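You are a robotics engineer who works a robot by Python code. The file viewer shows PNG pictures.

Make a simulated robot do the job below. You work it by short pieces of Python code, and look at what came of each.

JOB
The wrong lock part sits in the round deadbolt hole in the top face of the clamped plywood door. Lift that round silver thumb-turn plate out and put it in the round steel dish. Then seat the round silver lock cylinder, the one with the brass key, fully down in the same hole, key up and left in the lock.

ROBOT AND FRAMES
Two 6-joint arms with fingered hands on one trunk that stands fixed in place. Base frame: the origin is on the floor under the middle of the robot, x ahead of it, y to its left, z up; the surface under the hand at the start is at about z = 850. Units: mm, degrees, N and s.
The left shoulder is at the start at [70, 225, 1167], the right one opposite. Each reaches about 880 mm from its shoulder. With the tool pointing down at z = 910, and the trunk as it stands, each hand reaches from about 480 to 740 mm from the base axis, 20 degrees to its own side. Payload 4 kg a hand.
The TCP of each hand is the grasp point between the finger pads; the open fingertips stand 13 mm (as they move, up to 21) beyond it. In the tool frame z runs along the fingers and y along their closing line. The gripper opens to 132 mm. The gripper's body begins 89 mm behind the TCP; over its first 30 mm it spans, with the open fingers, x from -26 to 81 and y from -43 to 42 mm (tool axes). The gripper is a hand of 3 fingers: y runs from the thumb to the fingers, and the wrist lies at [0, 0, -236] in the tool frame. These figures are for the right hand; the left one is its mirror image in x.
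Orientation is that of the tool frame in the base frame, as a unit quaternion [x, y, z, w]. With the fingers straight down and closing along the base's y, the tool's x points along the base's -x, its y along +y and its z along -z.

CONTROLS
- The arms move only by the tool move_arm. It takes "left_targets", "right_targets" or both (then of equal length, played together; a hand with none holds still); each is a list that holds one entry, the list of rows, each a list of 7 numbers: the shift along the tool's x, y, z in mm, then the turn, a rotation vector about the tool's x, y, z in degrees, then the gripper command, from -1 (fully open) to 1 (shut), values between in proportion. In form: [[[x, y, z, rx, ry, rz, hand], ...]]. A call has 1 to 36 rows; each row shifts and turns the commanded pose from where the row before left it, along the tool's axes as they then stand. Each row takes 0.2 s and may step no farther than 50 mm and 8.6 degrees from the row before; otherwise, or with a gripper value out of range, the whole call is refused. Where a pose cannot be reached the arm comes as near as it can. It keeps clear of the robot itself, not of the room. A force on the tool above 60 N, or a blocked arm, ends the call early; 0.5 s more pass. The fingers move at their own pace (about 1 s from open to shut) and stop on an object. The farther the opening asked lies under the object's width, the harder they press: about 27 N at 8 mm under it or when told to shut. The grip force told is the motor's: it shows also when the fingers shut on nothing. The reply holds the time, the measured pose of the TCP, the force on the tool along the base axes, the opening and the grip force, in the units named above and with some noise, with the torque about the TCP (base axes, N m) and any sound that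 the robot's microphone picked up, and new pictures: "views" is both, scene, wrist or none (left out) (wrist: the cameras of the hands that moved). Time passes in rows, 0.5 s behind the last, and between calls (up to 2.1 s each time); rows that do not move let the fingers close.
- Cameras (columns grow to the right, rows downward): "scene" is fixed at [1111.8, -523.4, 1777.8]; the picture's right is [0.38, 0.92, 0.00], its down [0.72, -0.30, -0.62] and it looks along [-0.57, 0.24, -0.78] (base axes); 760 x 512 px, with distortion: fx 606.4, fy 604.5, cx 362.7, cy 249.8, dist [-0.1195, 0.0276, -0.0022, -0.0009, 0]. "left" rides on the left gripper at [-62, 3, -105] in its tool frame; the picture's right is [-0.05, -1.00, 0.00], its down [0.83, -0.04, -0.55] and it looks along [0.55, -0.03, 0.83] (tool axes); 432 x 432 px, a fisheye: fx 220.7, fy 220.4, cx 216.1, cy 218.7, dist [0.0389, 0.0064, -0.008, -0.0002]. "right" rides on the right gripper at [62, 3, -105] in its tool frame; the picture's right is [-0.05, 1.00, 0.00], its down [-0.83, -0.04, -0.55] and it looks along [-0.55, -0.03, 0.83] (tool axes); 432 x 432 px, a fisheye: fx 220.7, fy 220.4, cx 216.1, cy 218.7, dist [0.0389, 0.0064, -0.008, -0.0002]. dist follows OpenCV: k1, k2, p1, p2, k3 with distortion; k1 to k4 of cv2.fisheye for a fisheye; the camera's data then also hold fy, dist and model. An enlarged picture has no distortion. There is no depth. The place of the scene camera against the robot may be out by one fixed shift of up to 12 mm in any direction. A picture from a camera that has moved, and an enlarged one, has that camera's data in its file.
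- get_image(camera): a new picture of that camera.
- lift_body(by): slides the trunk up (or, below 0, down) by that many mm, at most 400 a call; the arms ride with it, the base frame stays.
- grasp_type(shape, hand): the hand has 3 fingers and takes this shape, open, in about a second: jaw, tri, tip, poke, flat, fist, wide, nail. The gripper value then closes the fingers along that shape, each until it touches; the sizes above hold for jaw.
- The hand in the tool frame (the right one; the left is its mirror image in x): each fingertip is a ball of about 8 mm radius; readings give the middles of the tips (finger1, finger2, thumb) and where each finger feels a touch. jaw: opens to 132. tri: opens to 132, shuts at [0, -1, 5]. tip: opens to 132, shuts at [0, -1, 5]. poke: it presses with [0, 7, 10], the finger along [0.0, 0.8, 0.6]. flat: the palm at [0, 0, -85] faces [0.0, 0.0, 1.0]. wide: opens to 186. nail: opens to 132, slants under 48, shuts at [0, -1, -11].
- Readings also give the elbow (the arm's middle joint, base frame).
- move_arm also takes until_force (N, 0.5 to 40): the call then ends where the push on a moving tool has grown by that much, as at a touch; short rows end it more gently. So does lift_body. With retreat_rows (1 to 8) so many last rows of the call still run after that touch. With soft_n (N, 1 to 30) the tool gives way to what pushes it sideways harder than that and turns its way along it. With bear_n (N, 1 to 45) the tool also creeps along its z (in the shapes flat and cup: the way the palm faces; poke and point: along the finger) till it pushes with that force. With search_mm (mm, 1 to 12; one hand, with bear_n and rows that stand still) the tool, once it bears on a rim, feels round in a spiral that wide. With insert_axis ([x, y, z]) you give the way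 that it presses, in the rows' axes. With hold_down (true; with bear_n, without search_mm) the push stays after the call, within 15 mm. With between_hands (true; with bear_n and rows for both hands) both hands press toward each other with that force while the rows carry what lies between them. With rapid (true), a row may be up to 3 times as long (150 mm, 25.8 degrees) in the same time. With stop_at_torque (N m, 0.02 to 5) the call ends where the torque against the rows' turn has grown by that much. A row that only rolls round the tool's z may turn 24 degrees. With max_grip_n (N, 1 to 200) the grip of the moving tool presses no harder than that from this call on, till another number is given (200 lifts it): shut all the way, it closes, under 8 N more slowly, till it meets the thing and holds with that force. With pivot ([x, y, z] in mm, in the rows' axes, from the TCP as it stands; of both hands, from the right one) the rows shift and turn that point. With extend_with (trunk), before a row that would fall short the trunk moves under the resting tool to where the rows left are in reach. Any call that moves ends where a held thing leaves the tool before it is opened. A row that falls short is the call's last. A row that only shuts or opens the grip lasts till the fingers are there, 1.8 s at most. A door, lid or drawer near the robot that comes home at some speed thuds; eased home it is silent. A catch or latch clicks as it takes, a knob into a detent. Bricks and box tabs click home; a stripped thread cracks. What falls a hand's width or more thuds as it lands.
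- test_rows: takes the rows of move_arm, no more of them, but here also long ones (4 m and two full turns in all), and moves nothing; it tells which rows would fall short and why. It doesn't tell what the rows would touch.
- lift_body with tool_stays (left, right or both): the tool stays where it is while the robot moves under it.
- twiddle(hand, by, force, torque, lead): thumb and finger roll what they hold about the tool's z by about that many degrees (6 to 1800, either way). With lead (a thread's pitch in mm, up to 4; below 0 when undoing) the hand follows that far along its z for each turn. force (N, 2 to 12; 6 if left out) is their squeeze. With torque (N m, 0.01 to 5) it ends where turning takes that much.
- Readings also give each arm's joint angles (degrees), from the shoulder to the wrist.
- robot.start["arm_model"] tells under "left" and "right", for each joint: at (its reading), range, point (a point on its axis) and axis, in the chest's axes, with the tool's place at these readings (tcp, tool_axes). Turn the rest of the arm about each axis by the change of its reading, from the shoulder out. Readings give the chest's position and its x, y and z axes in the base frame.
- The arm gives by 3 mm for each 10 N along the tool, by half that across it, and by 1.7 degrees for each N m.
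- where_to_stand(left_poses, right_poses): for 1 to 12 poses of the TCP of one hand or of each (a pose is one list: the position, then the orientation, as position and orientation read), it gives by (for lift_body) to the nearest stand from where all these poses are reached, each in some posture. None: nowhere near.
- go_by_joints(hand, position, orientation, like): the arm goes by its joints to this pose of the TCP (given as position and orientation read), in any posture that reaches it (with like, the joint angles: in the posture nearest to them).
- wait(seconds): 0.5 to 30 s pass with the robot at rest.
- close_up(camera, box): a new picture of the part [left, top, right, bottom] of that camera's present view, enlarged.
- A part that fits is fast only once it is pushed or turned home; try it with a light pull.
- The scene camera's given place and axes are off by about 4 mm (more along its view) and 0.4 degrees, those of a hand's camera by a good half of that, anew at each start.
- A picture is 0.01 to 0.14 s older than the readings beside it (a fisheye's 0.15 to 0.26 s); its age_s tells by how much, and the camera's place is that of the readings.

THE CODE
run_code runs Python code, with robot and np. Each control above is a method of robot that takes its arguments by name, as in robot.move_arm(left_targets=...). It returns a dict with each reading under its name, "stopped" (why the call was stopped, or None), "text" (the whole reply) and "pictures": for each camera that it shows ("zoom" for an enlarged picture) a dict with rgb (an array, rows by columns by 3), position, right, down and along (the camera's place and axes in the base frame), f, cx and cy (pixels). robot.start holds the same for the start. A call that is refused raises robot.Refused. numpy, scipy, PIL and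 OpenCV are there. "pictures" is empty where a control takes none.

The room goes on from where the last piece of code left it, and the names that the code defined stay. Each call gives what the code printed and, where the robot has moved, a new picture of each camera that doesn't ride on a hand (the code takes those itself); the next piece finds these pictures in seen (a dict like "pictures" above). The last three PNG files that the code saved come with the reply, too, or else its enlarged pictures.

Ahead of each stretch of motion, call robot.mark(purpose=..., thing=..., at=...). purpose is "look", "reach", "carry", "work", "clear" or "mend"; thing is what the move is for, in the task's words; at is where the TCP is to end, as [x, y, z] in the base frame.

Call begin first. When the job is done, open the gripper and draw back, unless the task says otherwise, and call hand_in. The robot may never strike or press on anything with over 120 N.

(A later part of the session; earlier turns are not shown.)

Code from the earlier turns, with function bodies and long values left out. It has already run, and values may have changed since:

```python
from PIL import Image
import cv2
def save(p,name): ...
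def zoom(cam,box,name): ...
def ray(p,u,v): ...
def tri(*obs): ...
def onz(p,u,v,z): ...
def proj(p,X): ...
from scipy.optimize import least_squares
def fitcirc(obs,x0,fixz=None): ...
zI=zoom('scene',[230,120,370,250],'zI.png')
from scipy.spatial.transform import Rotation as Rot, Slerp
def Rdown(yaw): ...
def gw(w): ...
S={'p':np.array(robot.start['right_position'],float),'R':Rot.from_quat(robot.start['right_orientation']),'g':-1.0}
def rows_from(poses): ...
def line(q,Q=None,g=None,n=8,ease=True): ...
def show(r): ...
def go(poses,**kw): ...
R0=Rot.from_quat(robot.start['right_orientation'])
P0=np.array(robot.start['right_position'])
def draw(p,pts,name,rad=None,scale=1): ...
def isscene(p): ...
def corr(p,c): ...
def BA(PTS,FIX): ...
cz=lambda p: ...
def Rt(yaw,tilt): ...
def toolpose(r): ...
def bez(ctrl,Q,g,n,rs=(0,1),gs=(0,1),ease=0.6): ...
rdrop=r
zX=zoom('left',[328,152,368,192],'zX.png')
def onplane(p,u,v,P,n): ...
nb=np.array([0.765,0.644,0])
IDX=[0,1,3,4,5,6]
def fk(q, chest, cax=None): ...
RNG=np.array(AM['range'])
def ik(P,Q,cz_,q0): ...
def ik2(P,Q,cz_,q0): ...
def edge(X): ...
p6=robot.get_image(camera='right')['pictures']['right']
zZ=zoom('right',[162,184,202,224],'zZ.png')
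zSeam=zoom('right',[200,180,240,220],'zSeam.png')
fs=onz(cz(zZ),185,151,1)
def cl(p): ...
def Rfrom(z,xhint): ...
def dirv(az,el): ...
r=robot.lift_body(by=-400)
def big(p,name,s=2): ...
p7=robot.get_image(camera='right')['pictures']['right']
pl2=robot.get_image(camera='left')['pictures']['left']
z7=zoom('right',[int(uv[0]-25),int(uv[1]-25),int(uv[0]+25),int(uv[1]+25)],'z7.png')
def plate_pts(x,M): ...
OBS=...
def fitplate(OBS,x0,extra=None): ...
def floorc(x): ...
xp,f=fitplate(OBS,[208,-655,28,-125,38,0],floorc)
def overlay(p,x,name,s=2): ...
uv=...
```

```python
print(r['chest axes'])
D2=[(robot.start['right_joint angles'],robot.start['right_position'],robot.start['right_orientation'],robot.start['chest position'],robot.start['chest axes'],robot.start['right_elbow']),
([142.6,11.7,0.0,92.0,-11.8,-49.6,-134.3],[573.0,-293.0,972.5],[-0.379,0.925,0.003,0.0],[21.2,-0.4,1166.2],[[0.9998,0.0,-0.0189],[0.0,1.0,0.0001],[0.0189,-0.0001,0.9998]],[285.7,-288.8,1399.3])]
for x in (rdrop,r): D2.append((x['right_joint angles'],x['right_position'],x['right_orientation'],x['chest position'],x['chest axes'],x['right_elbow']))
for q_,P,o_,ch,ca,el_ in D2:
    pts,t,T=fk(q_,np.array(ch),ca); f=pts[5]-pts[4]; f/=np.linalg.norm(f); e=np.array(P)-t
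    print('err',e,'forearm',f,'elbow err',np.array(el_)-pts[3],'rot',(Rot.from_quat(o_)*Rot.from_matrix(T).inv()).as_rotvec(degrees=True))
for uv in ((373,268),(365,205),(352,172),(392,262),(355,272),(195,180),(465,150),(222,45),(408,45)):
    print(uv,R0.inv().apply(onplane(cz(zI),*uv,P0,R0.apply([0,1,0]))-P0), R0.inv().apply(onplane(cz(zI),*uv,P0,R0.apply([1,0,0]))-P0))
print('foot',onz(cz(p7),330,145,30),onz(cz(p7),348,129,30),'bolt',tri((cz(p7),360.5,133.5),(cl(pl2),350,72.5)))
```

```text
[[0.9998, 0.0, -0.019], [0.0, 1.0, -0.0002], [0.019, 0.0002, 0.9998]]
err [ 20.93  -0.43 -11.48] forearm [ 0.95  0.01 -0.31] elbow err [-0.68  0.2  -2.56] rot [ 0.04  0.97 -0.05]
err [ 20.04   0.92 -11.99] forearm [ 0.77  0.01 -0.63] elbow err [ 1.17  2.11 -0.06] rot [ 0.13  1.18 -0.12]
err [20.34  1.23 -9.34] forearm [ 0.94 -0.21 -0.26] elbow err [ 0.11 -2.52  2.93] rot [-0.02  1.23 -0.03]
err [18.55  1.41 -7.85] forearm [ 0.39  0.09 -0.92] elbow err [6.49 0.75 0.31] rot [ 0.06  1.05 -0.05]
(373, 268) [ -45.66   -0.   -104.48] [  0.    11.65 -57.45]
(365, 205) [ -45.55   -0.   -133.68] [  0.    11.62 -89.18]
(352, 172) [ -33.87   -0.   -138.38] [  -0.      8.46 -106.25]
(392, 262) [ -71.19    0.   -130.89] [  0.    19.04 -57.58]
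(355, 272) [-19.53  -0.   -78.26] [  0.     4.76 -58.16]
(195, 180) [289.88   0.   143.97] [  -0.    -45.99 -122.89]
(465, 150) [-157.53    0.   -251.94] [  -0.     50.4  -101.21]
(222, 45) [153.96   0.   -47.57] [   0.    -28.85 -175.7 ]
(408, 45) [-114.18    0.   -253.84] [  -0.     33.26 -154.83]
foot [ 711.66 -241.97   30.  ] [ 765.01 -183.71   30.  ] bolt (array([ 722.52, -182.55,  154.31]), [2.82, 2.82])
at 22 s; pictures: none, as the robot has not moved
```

```python
RX=Rot.from_euler('y',1.1,degrees=True)
def chest_at(zs): return np.array([21.5-(1166-zs)*0.017,0,zs])
def fk2(q,zs):
    pts,t,T=fk(q,chest_at(zs)); o=np.array([0,0,zs-1120.])
    pts2=pts.copy(); pts2[4:]=RX.apply(pts[4:]-o)+o
    return pts2,RX.apply(t-o)+o+[0,0.8,-1],RX*Rot.from_matrix(T)
def ik3(P,Q,zs,q0):
    def res(x):
        q=np.zeros(7); q[IDX]=x; _,t,T=fk2(q,zs); return np.r_[t-P,200*(Q.inv()*T).as_rotvec()]
    s=least_squares(res,np.clip(np.array(q0,float)[IDX],RNG[IDX,0]+.01,RNG[IDX,1]-.01),bounds=(RNG[IDX,0],RNG[IDX,1])); q=np.zeros(7); q[IDX]=s.x
    return q,np.linalg.norm(s.fun)
for q_,P,o_,ch,ca,el_ in D2: print(np.array(P)-fk2(q_,ch[2])[1])
def handsph(w):
    y=w/2+8; ym=min(74,y+16); L=[]
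    for x,s in ((12,1),(-12,1),(0,-1)):
        L+=[(x,s*y,5,8),(x,s*(y+ym)/2,-10,9),(x,s*ym,-24,12),(x,s*(ym*0.75+12),-50,12),(x,s*(ym*0.3+28),-75,13)]
    L+=[(0,22,-112,30),(0,-20,-112,30),(-32,0,-115,16),(-32,0,-128,16),(40,0,-112,16),(64,2,-102,20),(64,2,-118,20),(0,0,-150,36),(0,0,-185,42)]
    return np.array(L,float)
def boxd(X,lo,hi):
    lo=np.array(lo,float);hi=np.array(hi,float); d=np.maximum(lo-X,X-hi)
    return np.linalg.norm(np.maximum(d,0),axis=1)+np.minimum(d.max(1),0)
def clear(q,zs,w=88):
    pts,t,T=fk2(q,zs); H=handsph(w)
    Xs=[t+T.apply(H[:,:3])]; rs=[H[:,3]]
    for a,b,r0,r1 in ((pts[1],pts[3],58,64),(pts[3],pts[5],56,54)):
        s=np.linspace(0,1,9); Xs.append(a+(b-a)*s[:,None]); rs.append(r0+(r1-r0)*s)
    X=np.vstack(Xs); rr=np.concatenate(rs); nh=len(H)
    U=np.c_[(X[:,0]-X[:,1])/2**.5,(X[:,0]+X[:,1])/2**.5,X[:,2]]
    Bm=np.c_[(X-[-69,-347,0])@nb,(X-[-69,-347,0])@np.array([0.644,-0.765,0]),X[:,2]]
    D={'floor':X[:,2],'rail':boxd(U,[648,-2000,133],[690,2000,228]),'slab':np.minimum(boxd(U,[486,-2000,735],[1500,-30,890]),boxd(U,[533,-2000,735],[1500,2000,890])),
       'clamp':boxd(X,[25,-605,680],[112,-505,1300]),'beam':boxd(Bm,[-60,0,880],[0,2000,1030]),'base':np.minimum(boxd(X,[-320,-278,0],[305,278,210]),boxd(X,[-320,-160,0],[275,160,280])),
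       'leg':boxd(U,[650,280,0],[1500,420,800]),'plate':np.linalg.norm(X-[210,-650,25],axis=1)-36}
    return {k:round(float((v-rr).min())) for k,v in D.items()}
Cp=np.array([208.3,-652,28.5]); Ap=dirv(-129,37.4)
def grasp(az,el,roll,depth=14,up=5):
    Q=Rfrom(-dirv(az,el),[0,0,1])*Rot.from_euler('z',roll,degrees=True)
    mid=Cp-2.4*Ap
    return mid+Q.apply([up,0,depth-4.5]),Q
for az,el in ((-143,45),(-147,40),(-147,45),(-150,45),(-150,52),(-155,45)):
    P,Q=grasp(az,el,-10)
    for zs in (500,530):
        q,e=ik3(P,Q,zs,[65,68,0,45,60,-70,-70]); print(az,el,zs,q,round(e,1),clear(q,zs),'mis',round(np.degrees(np.arccos(Ap@dirv(az,el)))))
```

```text
[ 2.34 -0.83 -1.01]
[ 1.75 -0.26 -0.44]
[1.77 1.18 2.72]
[ 1.25 -0.34 -0.2 ]
-143 45 500 [ 58.47  71.98   0.    50.69  72.81 -82.12 -80.56] 0.0 {'floor': 6, 'rail': 8, 'slab': 243, 'clamp': 180, 'beam': 360, 'base': 172, 'leg': 516, 'plate': 10} mis 13
-143 45 530 [ 41.84  63.62   0.    41.41  89.31 -87.82 -78.51] 0.0 {'floor': 6, 'rail': 8, 'slab': 248, 'clamp': 188, 'beam': 333, 'base': 197, 'leg': 510, 'plate': 10} mis 13
-147 40 500 [ 47.68  67.84   0.    47.31  87.15 -90.61 -79.34] 0.0 {'floor': 7, 'rail': 18, 'slab': 262, 'clamp': 200, 'beam': 360, 'base': 172, 'leg': 514, 'plate': 10} mis 14
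-147 40 530 [ 32.35  60.5    0.    36.47 102.48 -94.03 -74.95] 0.0 {'floor': 7, 'rail': 18, 'slab': 264, 'clamp': 203, 'beam': 333, 'base': 193, 'leg': 517, 'plate': 10} mis 14
-147 45 500 [ 62.65  74.21   0.    54.56  71.65 -78.62 -80.18] 0.0 {'floor': 6, 'rail': 13, 'slab': 235, 'clamp': 172, 'beam': 360, 'base': 172, 'leg': 519, 'plate': 10} mis 15
-147 45 530 [ 45.54  64.93   0.    46.14  88.82 -85.39 -78.94] 0.0 {'floor': 6, 'rail': 13, 'slab': 242, 'clamp': 181, 'beam': 333, 'base': 198, 'leg': 509, 'plate': 10} mis 15
-150 45 500 [ 66.02  76.12   0.    57.33  70.57 -75.73 -79.83] 0.0 {'floor': 6, 'rail': 16, 'slab': 228, 'clamp': 166, 'beam': 358, 'base': 172, 'leg': 522, 'plate': 9} mis 17
-150 45 530 [ 48.13  65.95   0.    49.41  88.68 -83.52 -79.19] 0.0 {'floor': 6, 'rail': 16, 'slab': 237, 'clamp': 177, 'beam': 333, 'base': 199, 'leg': 508, 'plate': 9} mis 17
-150 52 500 [ 93.17  89.99   0.    61.69  37.54 -56.77 -68.8 ] 5.6 {'floor': 2, 'rail': 10, 'slab': 206, 'clamp': 142, 'beam': 339, 'base': 172, 'leg': 541, 'plate': 8} mis 21
-150 52 530 [ 66.13  73.6    0.    58.42  70.26 -67.46 -79.57] 0.0 {'floor': 5, 'rail': 10, 'slab': 202, 'clamp': 141, 'beam': 332, 'base': 201, 'leg': 515, 'plate': 9} mis 21
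-155 45 500 [ 72.64  80.15   0.    61.76  67.77 -70.09 -78.99] 0.0 {'floor': 6, 'rail': 21, 'slab': 217, 'clamp': 155, 'beam': 351, 'base': 172, 'leg': 529, 'plate': 9} mis 21
-155 45 530 [ 52.23  67.72   0.    54.46  88.79 -80.32 -79.56] 0.0 {'floor': 6, 'rail': 21, 'slab': 229, 'clamp': 168, 'beam': 333, 'base': 200, 'leg': 509, 'plate': 9} mis 21
at 22 s; pictures: none, as the robot has not moved
```

```python
from scipy.optimize import minimize
from math import comb
ZG=490
G,QG=grasp(-148,40,-12)
qG,e=ik3(G,QG,ZG,[55,70,0,45,80,-85,-78]); print('G',G,qG,e,clear(qG,ZG))
A0=G+42*dirv(-150,0)+32*np.array([-.707,.707,0])+[0,0,45]
qA,e=ik3(A0,QG,ZG,qG); print('A0',A0,qA,e,clear(qA,ZG,50),clear(qA,ZG,88))
for zs in (520,560,600,640,680): print(zs,clear(qA,zs,50))
qP=np.array(r['right_joint angles'],float)
def jb(ctrl,n):
    m=len(ctrl)-1; t=np.linspace(0,1,n); return sum(comb(m,k)*((1-t)**(m-k)*t**k)[:,None]*np.array(ctrl[k]) for k in range(m+1))
def clearf(q,zs,w):
    return clear(q,zs,w)
def plan(qs,qe,zs,w,x0):
    def ctrl(x):
        c=np.zeros((2,7)); c[:,IDX]=x.reshape(2,6); return [qs,c[0],c[1],qe]
    def cost(x):
        Qs=jb(ctrl(x),16); J=0; prev=None
        for q in Qs[1:-1]:
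            c=clear(q,zs,w)
            for k,m in (('floor',60),('rail',55),('slab',60),('clamp',70),('beam',60),('base',60),('leg',60)): J+=max(0,m-c[k])**2
            J+=3*max(0,q[5]+20)**2+3*max(0,q[1]-78)**2+3*max(0,q[3]-140)**2
        T=np.array([fk2(q,zs)[1] for q in Qs])
        return J+0.25*(np.diff(Qs,axis=0)**2).sum()+0.01*(np.diff(T,axis=0)**2).sum()
    s=minimize(cost,x0,method='Powell',options=dict(maxfev=1500,xtol=0.5,ftol=1e-3)); return ctrl(s.x),s.fun
import time; t0=time.time()
ZT=640
ct,J=plan(qP,qA,ZT,50,np.array([[100,0,110,0,-30,-20],[70,45,85,50,-50,-70]],float).ravel()); print(J,time.time()-t0)
for q in jb(ct,14): print(q,fk2(q,ZT)[1].round(),clear(q,ZT,50))
```

```text
G [ 217.79 -644.11   24.68] [ 54.45  71.37   0.    51.32  81.08 -87.68 -82.09] 5.919737537054642e-13 {'floor': 5, 'rail': 19, 'slab': 258, 'clamp': 195, 'beam': 369, 'base': 162, 'leg': 517, 'plate': 9}
A0 [ 158.79 -642.49   69.68] [ 75.48  89.98   0.    57.51  53.88 -81.87 -82.13] 4.177292422045927 {'floor': 51, 'rail': 33, 'slab': 217, 'clamp': 152, 'beam': 348, 'base': 162, 'leg': 542, 'plate': 9} {'floor': 48, 'rail': 20, 'slab': 217, 'clamp': 152, 'beam': 348, 'base': 162, 'leg': 542, 'plate': 14}
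520 {'floor': 81, 'rail': 25, 'slab': 188, 'clamp': 122, 'beam': 318, 'base': 191, 'leg': 542, 'plate': 33}
560 {'floor': 121, 'rail': 23, 'slab': 149, 'clamp': 82, 'beam': 279, 'base': 230, 'leg': 541, 'plate': 68}
600 {'floor': 161, 'rail': 22, 'slab': 111, 'clamp': 42, 'beam': 239, 'base': 269, 'leg': 540, 'plate': 106}
640 {'floor': 201, 'rail': 22, 'slab': 74, 'clamp': 2, 'beam': 199, 'base': 308, 'leg': 540, 'plate': 145}
680 {'floor': 241, 'rail': 42, 'slab': 39, 'clamp': -38, 'beam': 160, 'base': 331, 'leg': 539, 'plate': 185}
9346.500723868874 20.50378108024597
[162.    7.2   0.  139.2  -4.7 -22.2  -3.2] [ 359. -216.  413.] {'floor': 399, 'rail': 269, 'slab': 65, 'clamp': 187, 'beam': 167, 'base': 142, 'leg': 239, 'plate': 545}
[156.55 -30.29   0.   129.79  -5.2  -24.51  -7.7 ] [ 419. -267.  423.] {'floor': 400, 'rail': 229, 'slab': 123, 'clamp': 225, 'beam': 232, 'base': 210, 'leg': 180, 'plate': 526}
[150.32 -54.69   0.   121.45  -8.13 -27.4  -12.74] [ 460. -248.  415.] {'floor': 382, 'rail': 213, 'slab': 200, 'clamp': 225, 'beam': 240, 'base': 179, 'leg': 158, 'plate': 553}
[143.44 -67.58   0.   114.03 -12.58 -30.84 -18.25] [ 475. -206.  380.] {'floor': 341, 'rail': 200, 'slab': 242, 'clamp': 225, 'beam': 240, 'base': 143, 'leg': 164, 'plate': 572}
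[136.1  -70.52   0.   107.38 -17.69 -34.74 -24.13] [ 473. -166.  338.] {'floor': 295, 'rail': 206, 'slab': 242, 'clamp': 225, 'beam': 240, 'base': 113, 'leg': 193, 'plate': 582}
[128.45 -65.1    0.   101.35 -22.55 -39.07 -30.33] [ 466. -141.  303.] {'floor': 263, 'rail': 215, 'slab': 242, 'clamp': 225, 'beam': 240, 'base': 99, 'leg': 204, 'plate': 582}
[120.66 -52.9    0.    95.8  -26.28 -43.76 -36.77] [ 463. -142.  275.] {'floor': 239, 'rail': 202, 'slab': 242, 'clamp': 225, 'beam': 240, 'base': 104, 'leg': 203, 'plate': 568}
[112.87 -35.49   0.    90.56 -27.99 -48.75 -43.37] [ 458. -181.  248.] {'floor': 212, 'rail': 169, 'slab': 215, 'clamp': 225, 'beam': 240, 'base': 117, 'leg': 187, 'plate': 519}
[105.26 -14.44   0.    85.5  -26.79 -53.99 -50.05] [ 429. -253.  214.] {'floor': 180, 'rail': 129, 'slab': 110, 'clamp': 225, 'beam': 240, 'base': 101, 'leg': 135, 'plate': 429}
[ 97.99   8.65   0.    80.46 -21.8  -59.41 -56.75] [ 363. -335.  181.] {'floor': 148, 'rail': 75, 'slab': 43, 'clamp': 212, 'beam': 240, 'base': 50, 'leg': 86, 'plate': 316}
[ 91.21  32.21   0.    75.29 -12.12 -64.97 -63.38] [ 275. -398.  159.] {'floor': 127, 'rail': 24, 'slab': 53, 'clamp': 155, 'beam': 240, 'base': 72, 'leg': 231, 'plate': 227}
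[ 85.09  54.68   0.    69.84   3.12 -70.61 -69.87] [ 203. -444.  155.] {'floor': 124, 'rail': 14, 'slab': 72, 'clamp': 78, 'beam': 240, 'base': 136, 'leg': 408, 'plate': 158}
[ 79.8   74.46   0.    63.97  24.83 -76.26 -76.15] [ 172. -513.  168.] {'floor': 141, 'rail': 48, 'slab': 76, 'clamp': 18, 'beam': 220, 'base': 214, 'leg': 505, 'plate': 123}
[ 75.48  89.98   0.    57.51  53.88 -81.87 -82.13] [ 161. -644.  218.] {'floor': 201, 'rail': 22, 'slab': 74, 'clamp': 2, 'beam': 199, 'base': 308, 'leg': 540, 'plate': 145}
at 22 s; pictures: none, as the robot has not moved
```

```python
A0=G+42*dirv(-150,0)+34*np.array([-.707,.707,0])+[0,0,10]
qA,e=ik3(A0,QG,ZG,qG); print('A0',A0,qA,e,clear(qA,ZG,50),clear(qA,ZG,88))
for zs in (520,560,600,640,680,720): print(zs,clear(qA,zs,50))
def plan(qs,qe,zs,w,x0,nf=2500):
    k=len(x0)//6
    def ctrl(x):
        c=np.zeros((k,7)); c[:,IDX]=x.reshape(k,6); return [qs,*c,qe]
    def cost(x):
        Qs=jb(ctrl(x),18); J=0
        for q in Qs[1:-1]:
            c=clear(q,zs,w)
            for kk,m in (('floor',60),('rail',55),('slab',60),('clamp',70),('beam',60),('base',60),('leg',60)): J+=max(0,m-c[kk])**2
            J+=3*max(0,q[5]+20)**2+10*max(0,q[1]-74)**2+10*max(0,q[3]-140)**2+10*max(0,-12-q[1])**2+10*max(0,35-q[3])**2
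        T=np.array([fk2(q,zs)[1] for q in Qs])
        return J+0.5*(np.diff(Qs,axis=0)**2).sum()+0.02*(np.diff(T,axis=0)**2).sum()
    s=minimize(cost,x0,method='Powell',options=dict(maxfev=nf,xtol=0.5,ftol=1e-3)); return ctrl(s.x),s.fun
PL={}
for ZT in (660,700):
    t0=time.time()
    ct,J=plan(qP,qA,ZT,50,np.array([[100,-10,110,0,-30,-20],[60,25,75,40,-45,-60]],float).ravel(),1800); print(ZT,J,time.time()-t0); PL[ZT]=ct
    for q in jb(ct,12): print(q.round(),fk2(q,ZT)[1].round(),list(clear(q,ZT,50).values()))
```

```text
A0 [ 157.38 -641.08   34.68] [ 45.54  72.42   0.    52.91  85.37 -94.44 -87.27] 2.3878698390400683e-13 {'floor': 18, 'rail': 52, 'slab': 264, 'clamp': 199, 'beam': 369, 'base': 162, 'leg': 526, 'plate': -12} {'floor': 15, 'rail': 44, 'slab': 264, 'clamp': 199, 'beam': 369, 'base': 162, 'leg': 526, 'plate': -9}
520 {'floor': 48, 'rail': 37, 'slab': 235, 'clamp': 169, 'beam': 342, 'base': 191, 'leg': 526, 'plate': 7}
560 {'floor': 88, 'rail': 27, 'slab': 198, 'clamp': 131, 'beam': 307, 'base': 230, 'leg': 525, 'plate': 38}
600 {'floor': 128, 'rail': 25, 'slab': 159, 'clamp': 92, 'beam': 272, 'base': 267, 'leg': 525, 'plate': 75}
640 {'floor': 168, 'rail': 25, 'slab': 121, 'clamp': 55, 'beam': 236, 'base': 306, 'leg': 524, 'plate': 113}
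680 {'floor': 208, 'rail': 26, 'slab': 84, 'clamp': 15, 'beam': 201, 'base': 324, 'leg': 523, 'plate': 152}
720 {'floor': 248, 'rail': 47, 'slab': 45, 'clamp': -24, 'beam': 166, 'base': 329, 'leg': 523, 'plate': 191}
660 5566.030876082441 15.464493989944458
[162.   7.   0. 139.  -5. -22.  -3.] [ 360. -216.  433.] [419, 282, 65, 187, 163, 160, 238, 558]
[140.   2.   0. 123. -39. -35. -10.] [ 386. -309.  370.] [343, 183, 51, 218, 214, 162, 171, 455]
[121.  -0.   0. 108. -57. -47. -18.] [ 414. -368.  310.] [276, 102, 50, 221, 225, 136, 136, 398]
[104.   1.   0.  95. -63. -57. -27.] [ 398. -404.  247.] [208, 66, 39, 220, 225, 103, 132, 330]
[ 89.   5.   0.  84. -58. -65. -36.] [ 327. -431.  194.] [150, 75, 74, 216, 225, 67, 153, 250]
[ 76.  12.   0.  75. -44. -72. -46.] [ 218. -440.  165.] [117, 83, 118, 208, 225, 46, 202, 202]
[ 66.  20.   0.  68. -25. -78. -55.] [ 116. -418.  157.] [106, 73, 144, 194, 225, 59, 278, 206]
[ 58.  30.   0.  62.  -1. -82. -63.] [  62. -383.  151.] [99, 61, 155, 172, 225, 63, 334, 150]
[ 51.  41.   0.  57.  24. -86. -71.] [  69. -377.  135.] [89, 51, 156, 143, 225, 70, 394, 98]
[ 47.  52.   0.  55.  48. -89. -78.] [ 111. -431.  126.] [91, 46, 147, 108, 225, 135, 453, 130]
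[ 45.  62.   0.  53.  69. -92. -84.] [ 149. -533.  148.] [122, 71, 128, 70, 225, 226, 499, 94]
[ 46.  72.   0.  53.  85. -94. -87.] [ 160. -641.  205.] [188, 25, 102, 35, 219, 324, 524, 133]
700 7199.568837198446 15.619189977645874
[162.   7.   0. 139.  -5. -22.  -3.] [ 360. -216.  473.] [459, 311, 58, 187, 155, 196, 238, 585]
[151.  -5.   0. 130.  41. -20. -11.] [ 422. -176.  439.] [424, 271, 60, 222, 186, 186, 189, 608]
[138. -12.   0. 121.  73. -21. -19.] [ 472. -136.  388.] [371, 231, 73, 222, 195, 195, 162, 618]
[125. -13.   0. 111.  94. -24. -27.] [501. -93. 329.] [307, 199, 86, 222, 195, 195, 161, 622]
[112. -10.   0. 102. 105. -30. -34.] [514. -64. 269.] [242, 180, 82, 222, 195, 189, 153, 615]
[ 99.  -4.   0.  93. 109. -37. -42.] [517. -66. 211.] [181, 164, 54, 222, 195, 160, 150, 545]
[ 86.   6.   0.  84. 108. -46. -49.] [ 503. -109.  156.] [123, 128, 57, 214, 195, 117, 143, 447]
[ 74.  17.   0.  76. 103. -55. -57.] [ 465. -194.  110.] [77, 82, 81, 191, 195, 60, 155, 326]
[ 64.  31.   0.  69.  96. -65. -64.] [ 397. -307.   88.] [57, 58, 101, 153, 195, 37, 232, 204]
[ 55.  45.   0.  62.  90. -76. -72.] [ 310. -430.  103.] [75, 52, 105, 103, 195, 116, 360, 138]
[ 49.  59.   0.  57.  85. -85. -80.] [ 225. -544.  158.] [135, 42, 93, 47, 195, 230, 480, 100]
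[ 46.  72.   0.  53.  85. -94. -87.] [ 161. -641.  245.] [228, 35, 64, -4, 183, 326, 523, 172]
at 22 s; pictures: none, as the robot has not moved
```

```python
def clearv(q,zs,w=88,plate=True):
    pts,t,T=fk2(q,zs); H=handsph(w)
    Xs=[t+T.apply(H[:,:3])]; rs=[H[:,3]]
    for a,b,r0,r1 in ((pts[1],pts[3],58,64),(pts[3],pts[5],56,54)):
        s=np.linspace(0,1,9); Xs.append(a+(b-a)*s[:,None]); rs.append(r0+(r1-r0)*s)
    X=np.vstack(Xs); rr=np.concatenate(rs)
    U=np.c_[(X[:,0]-X[:,1])/2**.5,(X[:,0]+X[:,1])/2**.5,X[:,2]]
    Bm=np.c_[(X-[-69,-347,0])@nb,(X-[-69,-347,0])@np.array([0.644,-0.765,0]),X[:,2]]
    D=[X[:,2],boxd(U,[648,-2000,133],[690,2000,228]),np.minimum(boxd(U,[486,-2000,735],[1500,-30,890]),boxd(U,[533,-2000,735],[1500,2000,890])),
       boxd(X,[25,-605,680],[112,-505,1300]),boxd(Bm,[-60,0,880],[0,2000,1030]),np.minimum(boxd(X,[-320,-278,0],[305,278,210]),boxd(X,[-320,-160,0],[275,160,280])),boxd(U,[650,280,0],[1500,420,800])]
    return np.array([(v-rr).min() for v in D]),t,T
MARG=np.array([60,50,55,70,60,55,60])
def plan2(qs,qe,zs,w,c0,N=22):
    k=len(c0)
    def ctrl(x):
        c=np.zeros((k,7)); c[:,IDX]=x.reshape(k,6); return [qs,*c,qe]
    def res(x):
        Qs=jb(ctrl(x),N); out=[]; Ts=[]
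        for q in Qs:
            c,t,T=clearv(q,zs,w); Ts.append(t)
            out+=list(1.5*np.maximum(0,MARG-c))+[2*max(0,q[5]+20),3*max(0,q[1]-74),3*max(0,q[3]-140),3*max(0,-12-q[1]),3*max(0,35-q[3])]
        return np.r_[out,1.0*np.diff(Qs,axis=0).ravel(),0.25*np.diff(Ts,axis=0).ravel()]
    s=least_squares(res,np.array(c0,float).ravel(),diff_step=None,max_nfev=25); return ctrl(s.x),s.cost
A0=G+50*dirv(-150,0)+38*np.array([-.707,.707,0])+[0,0,10]
qA,e=ik3(A0,QG,ZG,qG); print('A0',A0,qA,e)
for ZT in (590,620):
    t0=time.time()
    ct,J=plan2(qP,qA,ZT,50,[[125,-5,120,30,-22,-15],[90,5,90,80,-40,-45],[65,45,70,85,-75,-70]]); print(ZT,J,time.time()-t0); PL[ZT]=ct
    for q in jb(ct,13):
        c,t,T=clearv(q,ZT,50); print(q.round(),t.round(),T.apply([0,0,1]),c.round())
```

```text
A0 [ 147.62 -642.25   34.68] [ 41.59  71.29   0.    51.75  88.53 -96.72 -87.47] 4.3343276443144697e-13
590 3214.7763747723316 11.811071634292603
[162.   7.   0. 139.  -5. -22.  -3.] [ 358. -216.  363.] [-0.01  0.09 -1.  ] [349. 240.  68. 187. 178. 102. 239.]
[144.  -2.   0. 126.   8. -24.  -8.] [ 394. -213.  297.] [-0.12  0.02 -0.99] [280. 183.  89. 225. 251.  91. 185.]
[129.  -5.   0. 115.  23. -27. -13.] [ 407. -180.  231.] [-0.21  0.11 -0.97] [210. 171.  87. 231. 278.  64. 155.]
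[117.  -1.   0. 106.  39. -31. -18.] [ 410. -145.  178.] [-0.25  0.31 -0.92] [152. 169.  63. 230. 281.  54. 140.]
[108.   6.   0. 100.  53. -36. -23.] [ 415. -130.  143.] [-0.21  0.52 -0.83] [112. 125.  51. 223. 281.  65. 139.]
[100.  15.   0.  95.  66. -44. -29.] [ 425. -145.  121.] [-0.06  0.7  -0.71] [ 86.  78.  68. 208. 281.  80. 164.]
[ 93.  27.   0.  93.  75. -52. -35.] [ 430. -190.  108.] [ 0.16  0.79 -0.6 ] [ 69.  51.  96. 186. 281.  64. 166.]
[ 86.  38.   0.  90.  81. -62. -42.] [ 420. -259.  101.] [ 0.39  0.77 -0.5 ] [ 61.  50. 121. 159. 281.  54. 206.]
[ 80.  49.   0.  88.  84. -72. -50.] [ 387. -336.  101.] [ 0.58  0.69 -0.43] [ 60.  61. 137. 134. 281.  55. 258.]
[ 73.  58.   0.  84.  84. -82. -59.] [ 334. -414.  107.] [ 0.71  0.58 -0.39] [ 69.  67. 149. 114. 281. 100. 342.]
[ 65.  66.   0.  78.  84. -90. -68.] [ 268. -486.  116.] [ 0.76  0.5  -0.4 ] [ 84.  61. 157. 104. 281. 167. 435.]
[ 54.  70.   0.  68.  85. -96. -78.] [ 199. -560.  126.] [ 0.75  0.45 -0.49] [101.  55. 165. 102. 281. 238. 512.]
[ 42.  71.   0.  52.  89. -97. -87.] [ 149. -642.  135.] [ 0.65  0.41 -0.64] [118.  32. 176. 108. 281. 257. 526.]
620 3342.7357494072676 12.82556676864624
[162.   7.   0. 139.  -5. -22.  -3.] [ 359. -216.  393.] [-0.01  0.09 -1.  ] [379. 257.  65. 187. 171. 125. 239.]
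[143.  -3.   0. 126.   7. -24.  -8.] [ 388. -216.  322.] [-0.13 -0.   -0.99] [305. 198.  85. 225. 237.  99. 189.]
[128.  -7.   0. 114.  21. -26. -12.] [ 402. -182.  251.] [-0.22  0.07 -0.97] [230. 178.  88. 228. 256.  69. 160.]
[115.  -4.   0. 105.  37. -29. -16.] [ 406. -145.  192.] [-0.26  0.25 -0.93] [166. 179.  70. 228. 256.  53. 144.]
[105.   2.   0.  97.  52. -34. -21.] [ 412. -127.  150.] [-0.23  0.46 -0.86] [120. 142.  51. 223. 256.  62. 138.]
[ 96.  11.   0.  92.  65. -41. -25.] [ 422. -141.  122.] [-0.1   0.64 -0.76] [ 88.  92.  61. 211. 256.  78. 159.]
[ 89.  23.   0.  89.  75. -49. -31.] [ 427. -187.  105.] [ 0.1   0.74 -0.66] [ 68.  57.  84. 189. 256.  66. 163.]
[ 83.  34.   0.  87.  82. -59. -38.] [ 416. -258.   98.] [ 0.33  0.75 -0.57] [ 60.  48. 105. 160. 256.  54. 211.]
[ 77.  46.   0.  85.  85. -69. -47.] [ 383. -338.  102.] [ 0.53  0.68 -0.5 ] [ 63.  59. 118. 130. 256.  54. 264.]
[ 71.  56.   0.  82.  86. -79. -56.] [ 330. -416.  114.] [ 0.68  0.58 -0.46] [ 77.  64. 127. 101. 256. 102. 348.]
[ 63.  64.   0.  77.  86. -88. -66.] [ 265. -489.  132.] [ 0.75  0.49 -0.45] [ 99.  60. 133.  83. 256. 169. 438.]
[ 54.  69.   0.  68.  86. -95. -77.] [ 198. -562.  149.] [ 0.74  0.44 -0.51] [124.  55. 138.  76. 256. 239. 511.]
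[ 42.  71.   0.  52.  89. -97. -87.] [ 150. -642.  165.] [ 0.65  0.41 -0.64] [148.  31. 147.  79. 255. 285. 525.]
at 22 s; pictures: none, as the robot has not moved
```

```python
r=robot.lift_body(by=-176); show(r); print(r['chest position'],r['trunk travel left (down, up)'],r['left_position'])
S['p']=S['p']+[0,0,-176]
print(S['p'],r['right_position'],fk2(r['right_joint angles'],590)[1])
def jposes(ct,zs,n,g0,g1,gs=(0,1),ease=0.6,endfix=None):
    Qs=jb(ct,300); FK=[fk2(q,zs)[1:] for q in Qs]
    d=[max(np.linalg.norm(FK[i+1][0]-FK[i][0])/50,(FK[i][1].inv()*FK[i+1][1]).magnitude()*57.3/8.6,np.abs(Qs[i+1]-Qs[i]).max()/12) for i in range(299)]
    L=np.r_[0,np.cumsum(d)]; dp=S['p']-FK[0][0]; dR=(S['R']*FK[0][1].inv()).as_rotvec(); out=[]
    for i in range(1,n+1):
        t=i/n; s=(1-ease)*t+ease*(1-np.cos(np.pi*t))/2
        k=np.interp(s*L[-1],L,np.arange(300)); q=np.array([np.interp(k,np.arange(300),Qs[:,j]) for j in range(7)])
        _,P,Q=fk2(q,zs); b=np.clip((s-gs[0])/(gs[1]-gs[0]),0,1)
        out.append((P+dp*(1-s),Rot.from_rotvec(dR*(1-s))*Q,g0+(g1-g0)*b))
    return out
ct=list(PL[590]); ct[0]=np.array(r['right_joint angles'],float)
poses=jposes(ct,590,28,S['g'],gw(50),gs=(0,0.3))
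rows=np.array(rows_from(poses)); print(np.linalg.norm(rows[:,:3],axis=1).max(),np.linalg.norm(rows[:,3:6],axis=1).max())
print(robot.test_rows(right_targets=[rows.tolist()])['text'])
p8=robot.get_image(camera='right')['pictures']['right']; big(p8,'r8.png')
```

```text
stopped None | t 25.1
  right_position [361.9, -216.8, 366.2]
  right_orientation [0.674, 0.738, 0.03, -0.031]
  right_contact_force [0.0, 0.1, -0.6]
  right_wrist_torque [-0.02, -0.02, -0.01]
  right_width 93.4
  right_finger_force 0.1
  right_fingertips [[11.8, 56.3, 4.1], [-12.1, 56.6, 4.6], [-0.6, -57.1, 4.6]]
  right_joint angles [161.9, 6.8, 0.0, 138.4, -3.6, -22.8, -4.1]
[11.6, 1.5, 590.7] [-124.0, 716.0] [544.9, 224.6, 542.6]
[ 365. -215.  369.] [361.9, -216.8, 366.2] [ 362.81 -215.87  364.88]
55.627622493968026 9.806064592241663
every row is in reach
right fingertips at the last pose, as now bent (base frame): [[194.0, -679.0, 145.0], [184.0, -692.0, 127.0], [117.0, -600.0, 118.0]]
at 25 s; pictures: scene, r8.png
```

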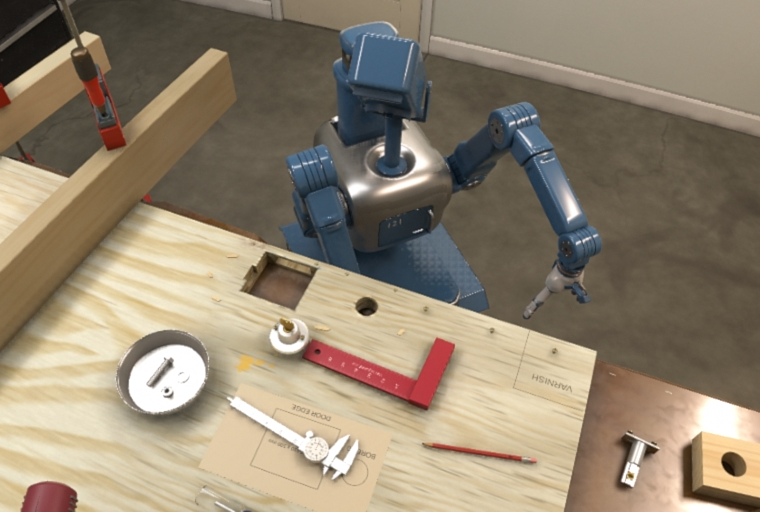

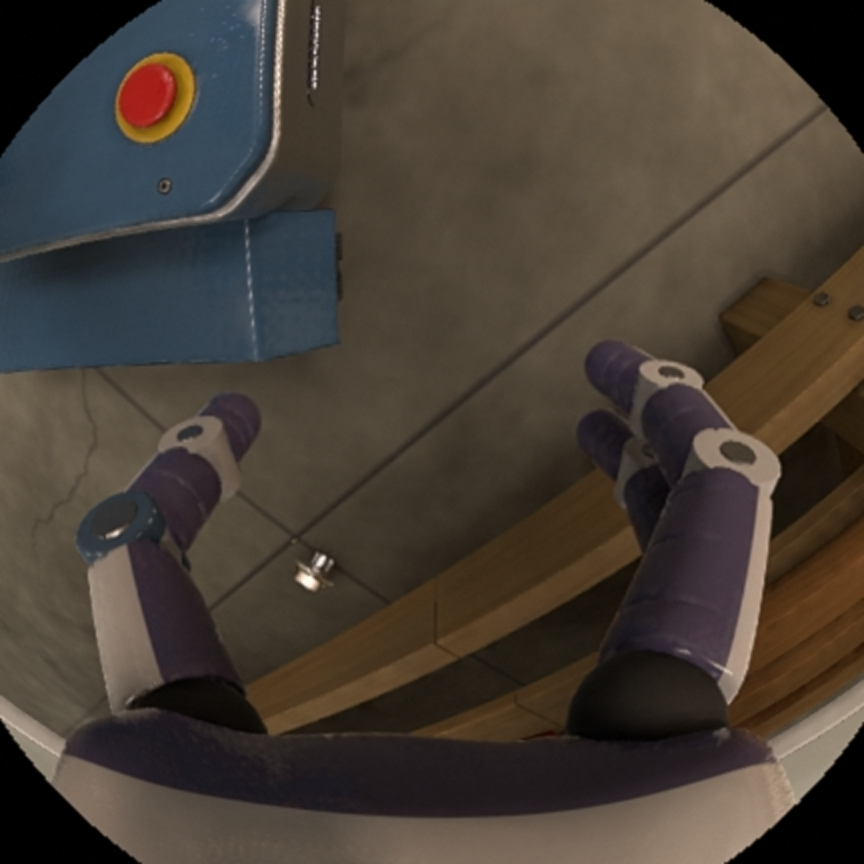

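```python
zSeam2=zoom('right',[195,280,245,330],'zSeam2.png')
for a_,b_ in (((218.5,289),(199,156)),((218.3,321.5),(200,210))):
    X,e=tri((cz(p8),*a_),(cz(zSeam),*b_)); print(X,e,edge(X))
print('base corner',tri((cz(p8),169.5,171),(cz(p7),184.5,149.5),(cz(p6),198.5,131)),tri((cz(p8),128,180),(cz(p7),158,153),(cz(p6),186,132)))
S['p']=np.array([362.7,-216.3,366.1])
poses=jposes(ct,590,34,S['g'],gw(50),gs=(0,0.3))
rows=np.array(rows_from(poses)); print(np.linalg.norm(rows[:,:3],axis=1).max(),np.linalg.norm(rows[:,3:6],axis=1).max())
```

```text
zSeam2.png {'position': array([ 360.7, -164.8,  475.5]), 'right': array([ 1.  ,  0.04, -0.  ]), 'down': array([ 0.03, -0.88,  0.48]), 'along': array([ 0.02, -0.48, -0.88]), 'f': 1611.6, 'cx': 184.5, 'cy': -456.1, 'age_s': 0.185} (432, 432, 3)
[ 386.64 -533.24  131.96] [0.42, 0.42] 919.8731712093186
[ 385.91 -528.76  223.62] [1.04, 1.04] 914.6695713057101
base corner (array([ 296.84, -265.74,  139.06]), [0.95, 0.79, 1.3]) (array([ 252.07, -260.62,  204.39]), [2.85, 2.86, 4.58])
46.15354466437949 8.08165355926103
at 25 s; pictures: zSeam2.png
```

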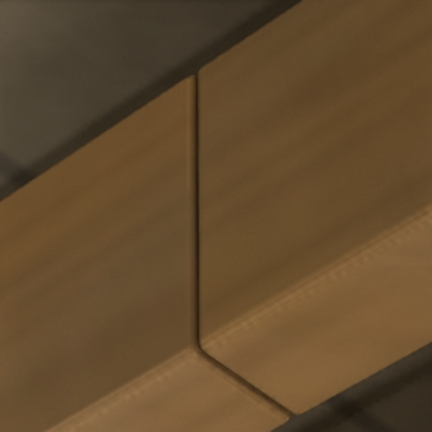

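```python
r=go(poses); print(r['chest position'],r['right_elbow'],S['p'],r['text'][-300:])
p9=robot.get_image(camera='right')['pictures']['right']; big(p9,'r9.png')
uv=proj(cz(p9),Cp)[0]; print(uv)
z9=zoom('right',[int(uv[0]-50),int(uv[1]-50),int(uv[0]+50),int(uv[1]+50)],'z9.png')
```

```text
stopped None | t 33.0
  right_position [152.1, -643.6, 132.8]
  right_orientation [0.838, 0.341, 0.418, -0.075]
  right_contact_force [0.5, -0.4, -0.5]
  right_wrist_torque [0.01, 0.01, 0.02]
  right_width 50.2
  right_finger_force 0.1
  right_fingertips [[12.4, 32.8, 5.7], [-12.3, 33.1, 5.1], [0.1, -33.8, 3.8]]
  right_joint angles [38.6, 69.6, 0.0, 49.7, 91.6, -98.2, -86.6]
  * right joints allow a turn about the tool's z of [250.0, -80.0]
[11.4, 1.4, 590.7] [120.5, -527.6, 484.8] [ 149.32 -642.25  134.65] 0.0, 49.7, 91.6, -98.2, -86.6]
right_elbow: [120.5, -527.6, 484.8]
right joints allow a turn about the tool's z of: [250.0, -80.0]
trunk travel left (down, up): [-124.0, 716.0]
chest position: [11.4, 1.4, 590.7]
chest axes: [[0.9998, 0.0001, -0.019], [-0.0001, 1.0, 0.0002], [0.019, -0.0002, 0.9998]]
[236.87 206.32]
z9.png {'position': array([ 111.8, -657.7,  246.8]), 'right': array([ 0.61, -0.78,  0.12]), 'down': array([-0.73, -0.62, -0.28]), 'along': array([ 0.29,  0.08, -0.95]), 'f': 907.1, 'cx': 127.5, 'cy': 272.4, 'age_s': 0.176} (432, 432, 3)
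at 33 s; pictures: scene, r9.png, z9.png
```

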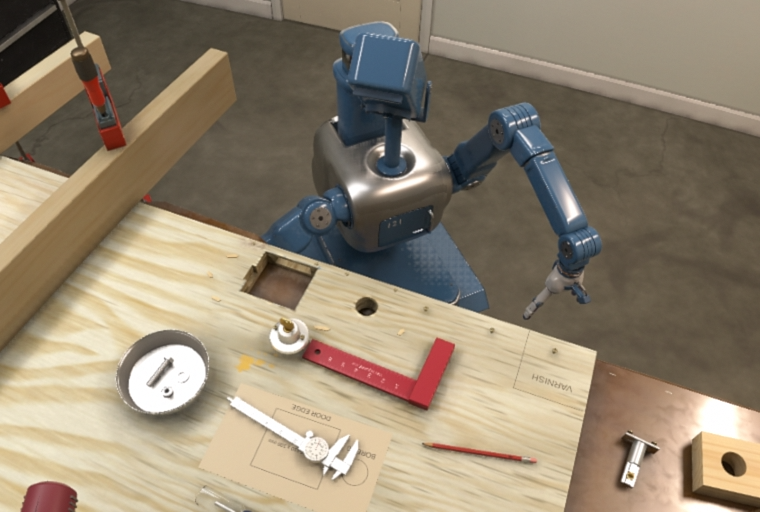

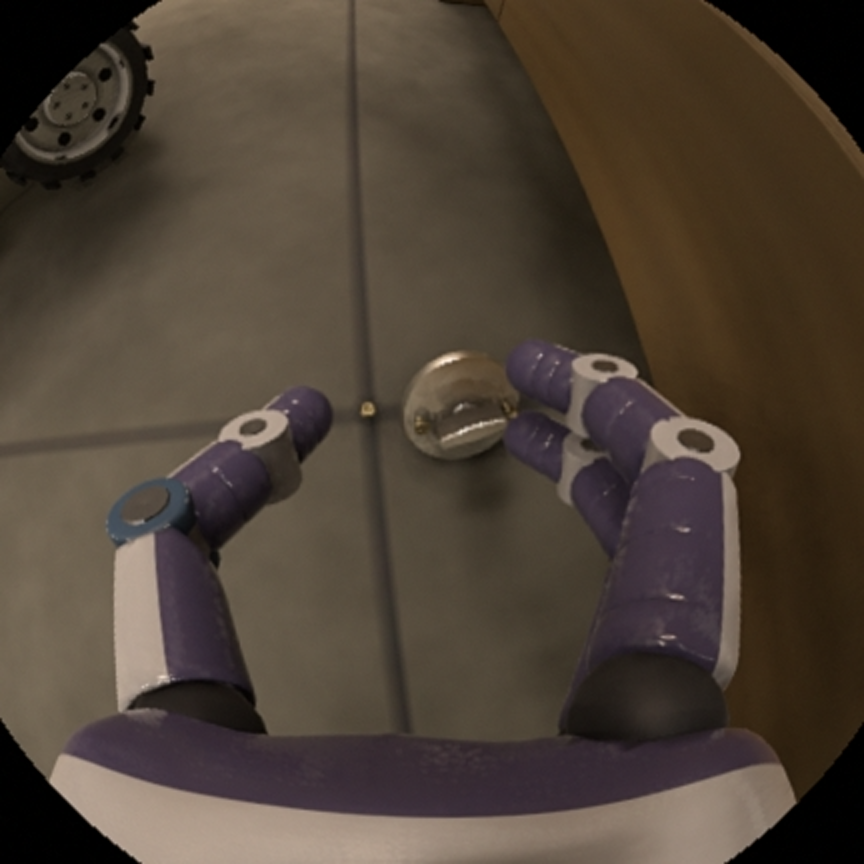

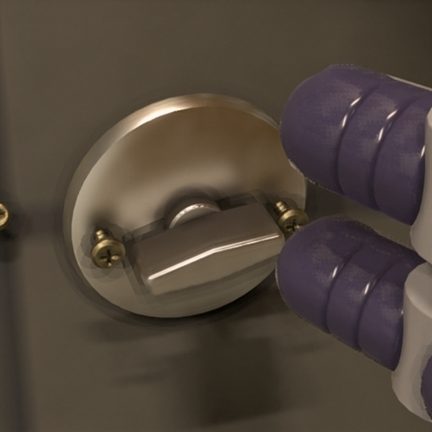

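```python
print('floor screw',tri((cz(p9),183.7,204.3),(cz(z7),169,111),(cz(zZ),185,151)),onz(cz(p9),183.7,204.3,3))
O9=[(z9,[-24.7,0,10],108,256),(z9,[24.7,0,10],294,226),(z9,[-17,2.7,22],149,278),(z9,[17,2.7,22],280,236)]
xp2,f=fitplate(OBS[:6]+O9+O9,xp); print(xp2,f)
xp3,f=fitplate(OBS[:6]+O9+O9,xp,lambda x:floorc(x)[:1]); print(xp3,f)
overlay(z9,xp3,'a.png')
# rail's bottom edge and top edge as seen now
for uv in ((262,40),(295,100),(320,170)): X=onz(cz(p9),*uv,135); print('rail bottom',X,edge(X))
for uv in ((380,40),(420,85)): X=onz(cz(p9),*uv,223); print('rail top',X,edge(X))
```

```text
floor screw (array([ 180.92, -604.93,   11.29]), [3.91, 0.34, 3.69]) [ 179.75 -600.79    3.  ]
[ 206.26 -648.19   29.27 -130.12   38.46    2.34] [-2.6  -2.22 -2.3  -2.4  -1.38 -2.08 -2.36 -1.62 -1.65 -1.62 -1.6  -1.35
  1.53  0.23  1.96 -1.76  1.67 -2.    2.73  1.41  1.53  0.23  1.96 -1.76
  1.67 -2.    2.73  1.41]
[ 206.48 -648.04   29.13 -130.     36.86    2.24] [-2.39 -2.43 -2.1  -2.65 -1.27 -2.27 -2.26 -1.84 -1.48 -1.76 -1.44 -1.51
  1.57  0.23  1.91 -1.74  1.73 -1.7   2.71  1.74  1.57  0.23  1.91 -1.74
  1.73 -1.7   2.71  1.74  0.66]
rail bottom [ 331.02 -571.26  135.  ] 902.2761567136145
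rail bottom [ 269.39 -640.06  135.  ] 909.4521529857113
rail bottom [ 223.25 -685.43  135.  ] 908.6832344166701
rail top [ 229.28 -664.61  223.  ] 893.8842683347194
rail top [ 214.84 -686.58  223.  ] 901.419784518376
at 33 s; pictures: a.png
```

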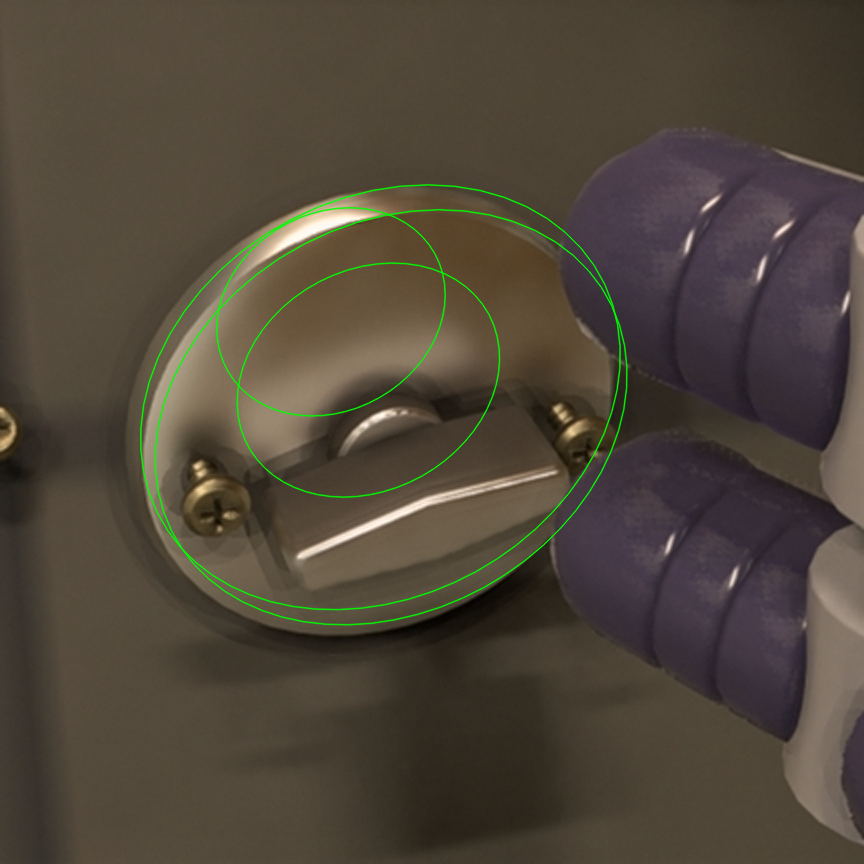

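```python
rim9=[(72,235),(84,187),(130,133),(190,108),(240,113),(275,132),(100,293),(165,317),(230,301),(275,267)]
def rimres(x,p,pts,rad=32):
    a=dirv(x[3],x[4]); return [np.linalg.norm(onplane(cz(p),u,v,x[:3],a)-x[:3])-rad for u,v in pts]
xp4,f=fitplate(O9,xp3,lambda x:rimres(x,z9,rim9)+[0.5*floorc(x)[0],(x[3]+129)*0.2,(x[4]-37.4)*0.3]); print(xp4,f)
overlay(z9,xp4,'a.png')
P9,R9=toolpose(r); print('mount',R9.inv().apply(p9['position']-P9),'TCP by camera',p9['position']-R9.apply([62,2.2,-105.5]),P9,S['p'],(R9*S['R'].inv()).as_rotvec(degrees=True))
```

```text
[ 205.03 -647.19   27.79 -129.99   38.54    2.66] [-0.11  1.09  0.04 -1.2  -0.04 -1.23  0.84  2.   -0.36 -0.65 -0.17  0.19
 -0.53 -0.77 -0.46 -0.02 -0.13 -0.   -0.51 -0.2   0.34]
mount [  61.79    3.26 -104.83] TCP by camera [ 153.12 -644.23  132.39] [ 152.1 -643.6  132.8] [ 149.32 -642.25  134.65] [ 0.17 -0.23  0.3 ]
at 33 s; pictures: a.png
```

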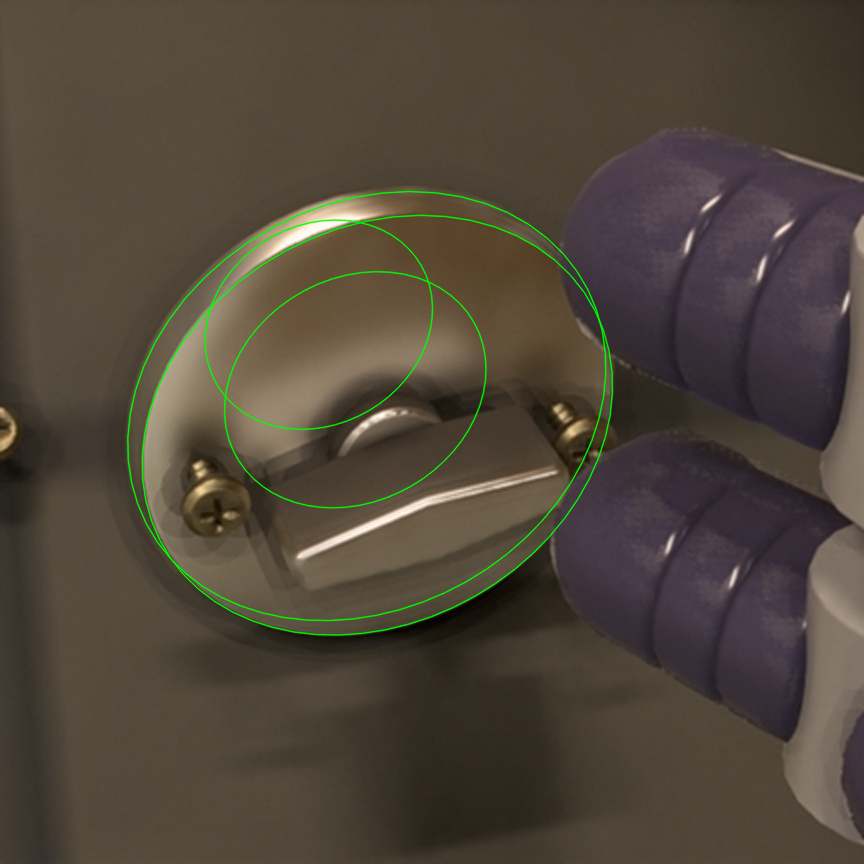

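```python
Cp=xp4[:3].copy(); Ap=dirv(xp4[3],xp4[4])
E=plate_pts(xp4,np.eye(3))-xp4[:3]
def cyld(L,rad,z0,z1,c=(0,0)):
    d=np.c_[np.hypot(L[:,0]-c[0],L[:,1]-c[1])-rad,np.maximum(z0-L[:,2],L[:,2]-z1)]
    return np.linalg.norm(np.maximum(d,0),axis=1)+np.minimum(d.max(1),0)
def plated(X):
    L=(X-Cp)@E.T
    return np.min([cyld(L,33,-4.7,0),cyld(L,19,-31,-4),boxd(L,[-18,-5,0],[18,5,22.5]),cyld(L,4.5,0,11,(24.7,0)),cyld(L,4.5,0,11,(-24.7,0))],0)
def handclear(P,Q,w):
    H=handsph(w); X=P+Q.apply(H[:,:3]); U=np.c_[(X[:,0]-X[:,1])/2**.5,(X[:,0]+X[:,1])/2**.5,X[:,2]]
    rl=boxd(U,[643,-2000,131],[690,2000,228])-H[:,3]
    return np.array([(plated(X)-H[:,3]).min(),(X[:,2]-H[:,3]).min(),rl.min(),rl.argmin()]).round()
G,QG=grasp(-148,39,-12,depth=14,up=5); print(G,handclear(G,QG,88))
for w in (88,66,52):
    T=G+QG.apply([[12,w/2+8,5],[-12,w/2+8,5],[0,-w/2-8,4]]); print(w,((T-Cp)@E.T).round(1).tolist(),T[:,2])
Ssave=dict(S)
S['p']=np.array([152.5,-643.8,132.6-70]); S['R']=R9
print('after trunk',handclear(S['p'],S['R'],50))
poses=bez([[168,-660,52],G+35*dirv(-150,12),G],QG,gw(88),10,gs=(0,0.4),ease=0.5)
q=r['right_joint angles']
for P,Q,g in poses:
    q,e=ik3(P,Q,520,q); print(P.round(),round(66*(1-g)),handclear(P,Q,66*(1-g)),q.round(),round(e,1),clearv(q,520)[0].round()[1])
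S.update(Ssave)
```

```text
[ 214.56 -639.33   24.12] [13.  5. 20. 15.]
88 [[54.6, 14.8, -4.6], [53.6, -9.2, -3.8], [-47.0, 6.0, -28.1]] [38.5  20.25 13.2 ]
66 [[43.9, 15.1, -7.2], [43.0, -8.8, -6.4], [-36.4, 5.6, -25.5]] [36.72 18.48 14.98]
52 [[37.1, 15.3, -8.9], [36.2, -8.6, -8.1], [-29.6, 5.4, -23.8]] [35.59 17.34 16.11]
after trunk [19. 46. 34.  3.]
[ 156. -647.   60.] 56 [18. 43. 29.  3.] [ 38.  69.   0.  48.  93. -98. -85.] 0.0 23.0
[ 160. -650.   57.] 64 [17. 39. 24.  3.] [ 36.  68.   0.  46.  95. -99. -84.] 0.0 22.0
[ 166. -653.   52.] 74 [14. 33. 21.  3.] [ 33.  66.   0.  43.  98. -99. -82.] 0.0 22.0
[ 174. -654.   46.] 85 [13. 26. 19.  4.] [ 31.  65.   0.  41. 101. -99. -80.] 0.0 24.0
[ 182. -654.   40.] 88 [14. 20. 20.  4.] [ 30.  64.   0.  39. 102. -99. -79.] 0.0 24.0
[ 190. -651.   34.] 88 [10. 15. 21. 15.] [ 31.  63.   0.  39. 103. -98. -79.] 0.0 26.0
[ 198. -648.   30.] 88 [12. 11. 20. 15.] [ 32.  63.   0.  39. 102. -97. -79.] 0.0 26.0
[ 205. -645.   27.] 88 [11.  8. 20. 15.] [ 34.  63.   0.  40. 101. -96. -79.] 0.0 25.0
[ 210. -642.   25.] 88 [12.  6. 20. 15.] [ 36.  63.   0.  42.  99. -95. -80.] 0.0 25.0
[ 215. -639.   24.] 88 [13.  5. 20. 15.] [ 38.  63.   0.  42.  98. -94. -80.] 0.0 25.0
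at 33 s; pictures: none, as the robot has not moved
```

```python
for az,el,ro,dp,up in ((-148,39,-8,16,3),(-146,35,-9,17,2),(-145,32,-8,18,2),(-146,30,-8,18,1),(-144,34,-10,17,2),(-147,33,-8,19,2)):
    G_,Q_=grasp(az,el,ro,depth=dp,up=up)
    T=G_+Q_.apply([[12,37,5],[-12,37,5],[0,-37,4]])
    q,e=ik3(G_,Q_,495,[45,68,0,45,90,-95,-80])
    pts=fk2(q,495)[0]
    print((az,el,ro,dp,up),handclear(G_,Q_,88),((T-Cp)@E.T).round().tolist(),T[:,2].round(),q.round(),round(e,1),'wrist gap',round(643-edge(pts[5])/2**.5-54))
```

```text
(-148, 39, -8, 16, 3) [14.  5. 22. 15.] [[41.0, 11.0, -10.0], [39.0, -13.0, -9.0], [-32.0, 6.0, -26.0]] [31. 13. 15.] [ 49.  68.   0.  49.  87. -91. -78.] 0.0 wrist gap 25
(-146, 35, -9, 17, 2) [15.  3. 25. 15.] [[41.0, 12.0, -10.0], [39.0, -12.0, -12.0], [-32.0, 5.0, -27.0]] [32. 13. 14.] [  35.   63.    0.   39.  100. -100.  -76.] 0.0 wrist gap 21
(-145, 32, -8, 18, 2) [15.  4. 25. 23.] [[41.0, 13.0, -11.0], [40.0, -11.0, -13.0], [-32.0, 6.0, -27.0]] [33. 12. 14.] [  25.   60.    0.   30.  111. -104.  -71.] 0.0 wrist gap 19
(-146, 30, -8, 18, 1) [15.  4. 29. 23.] [[41.0, 12.0, -10.0], [40.0, -12.0, -13.0], [-32.0, 6.0, -28.0]] [33. 12. 14.] [  18.   58.    0.   25.  119. -106.  -67.] 0.0 wrist gap 23
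(-144, 34, -10, 17, 2) [15.  3. 21. 23.] [[40.0, 14.0, -11.0], [40.0, -10.0, -13.0], [-33.0, 4.0, -26.0]] [33. 14. 13.] [  29.   61.    0.   34.  105. -102.  -75.] 0.0 wrist gap 15
(-147, 33, -8, 19, 2) [15.  3. 29. 23.] [[42.0, 12.0, -11.0], [40.0, -12.0, -13.0], [-31.0, 6.0, -29.0]] [32. 12. 14.] [  31.   61.    0.   37.  106. -102.  -73.] 0.0 wrist gap 25
at 33 s; pictures: none, as the robot has not moved
```

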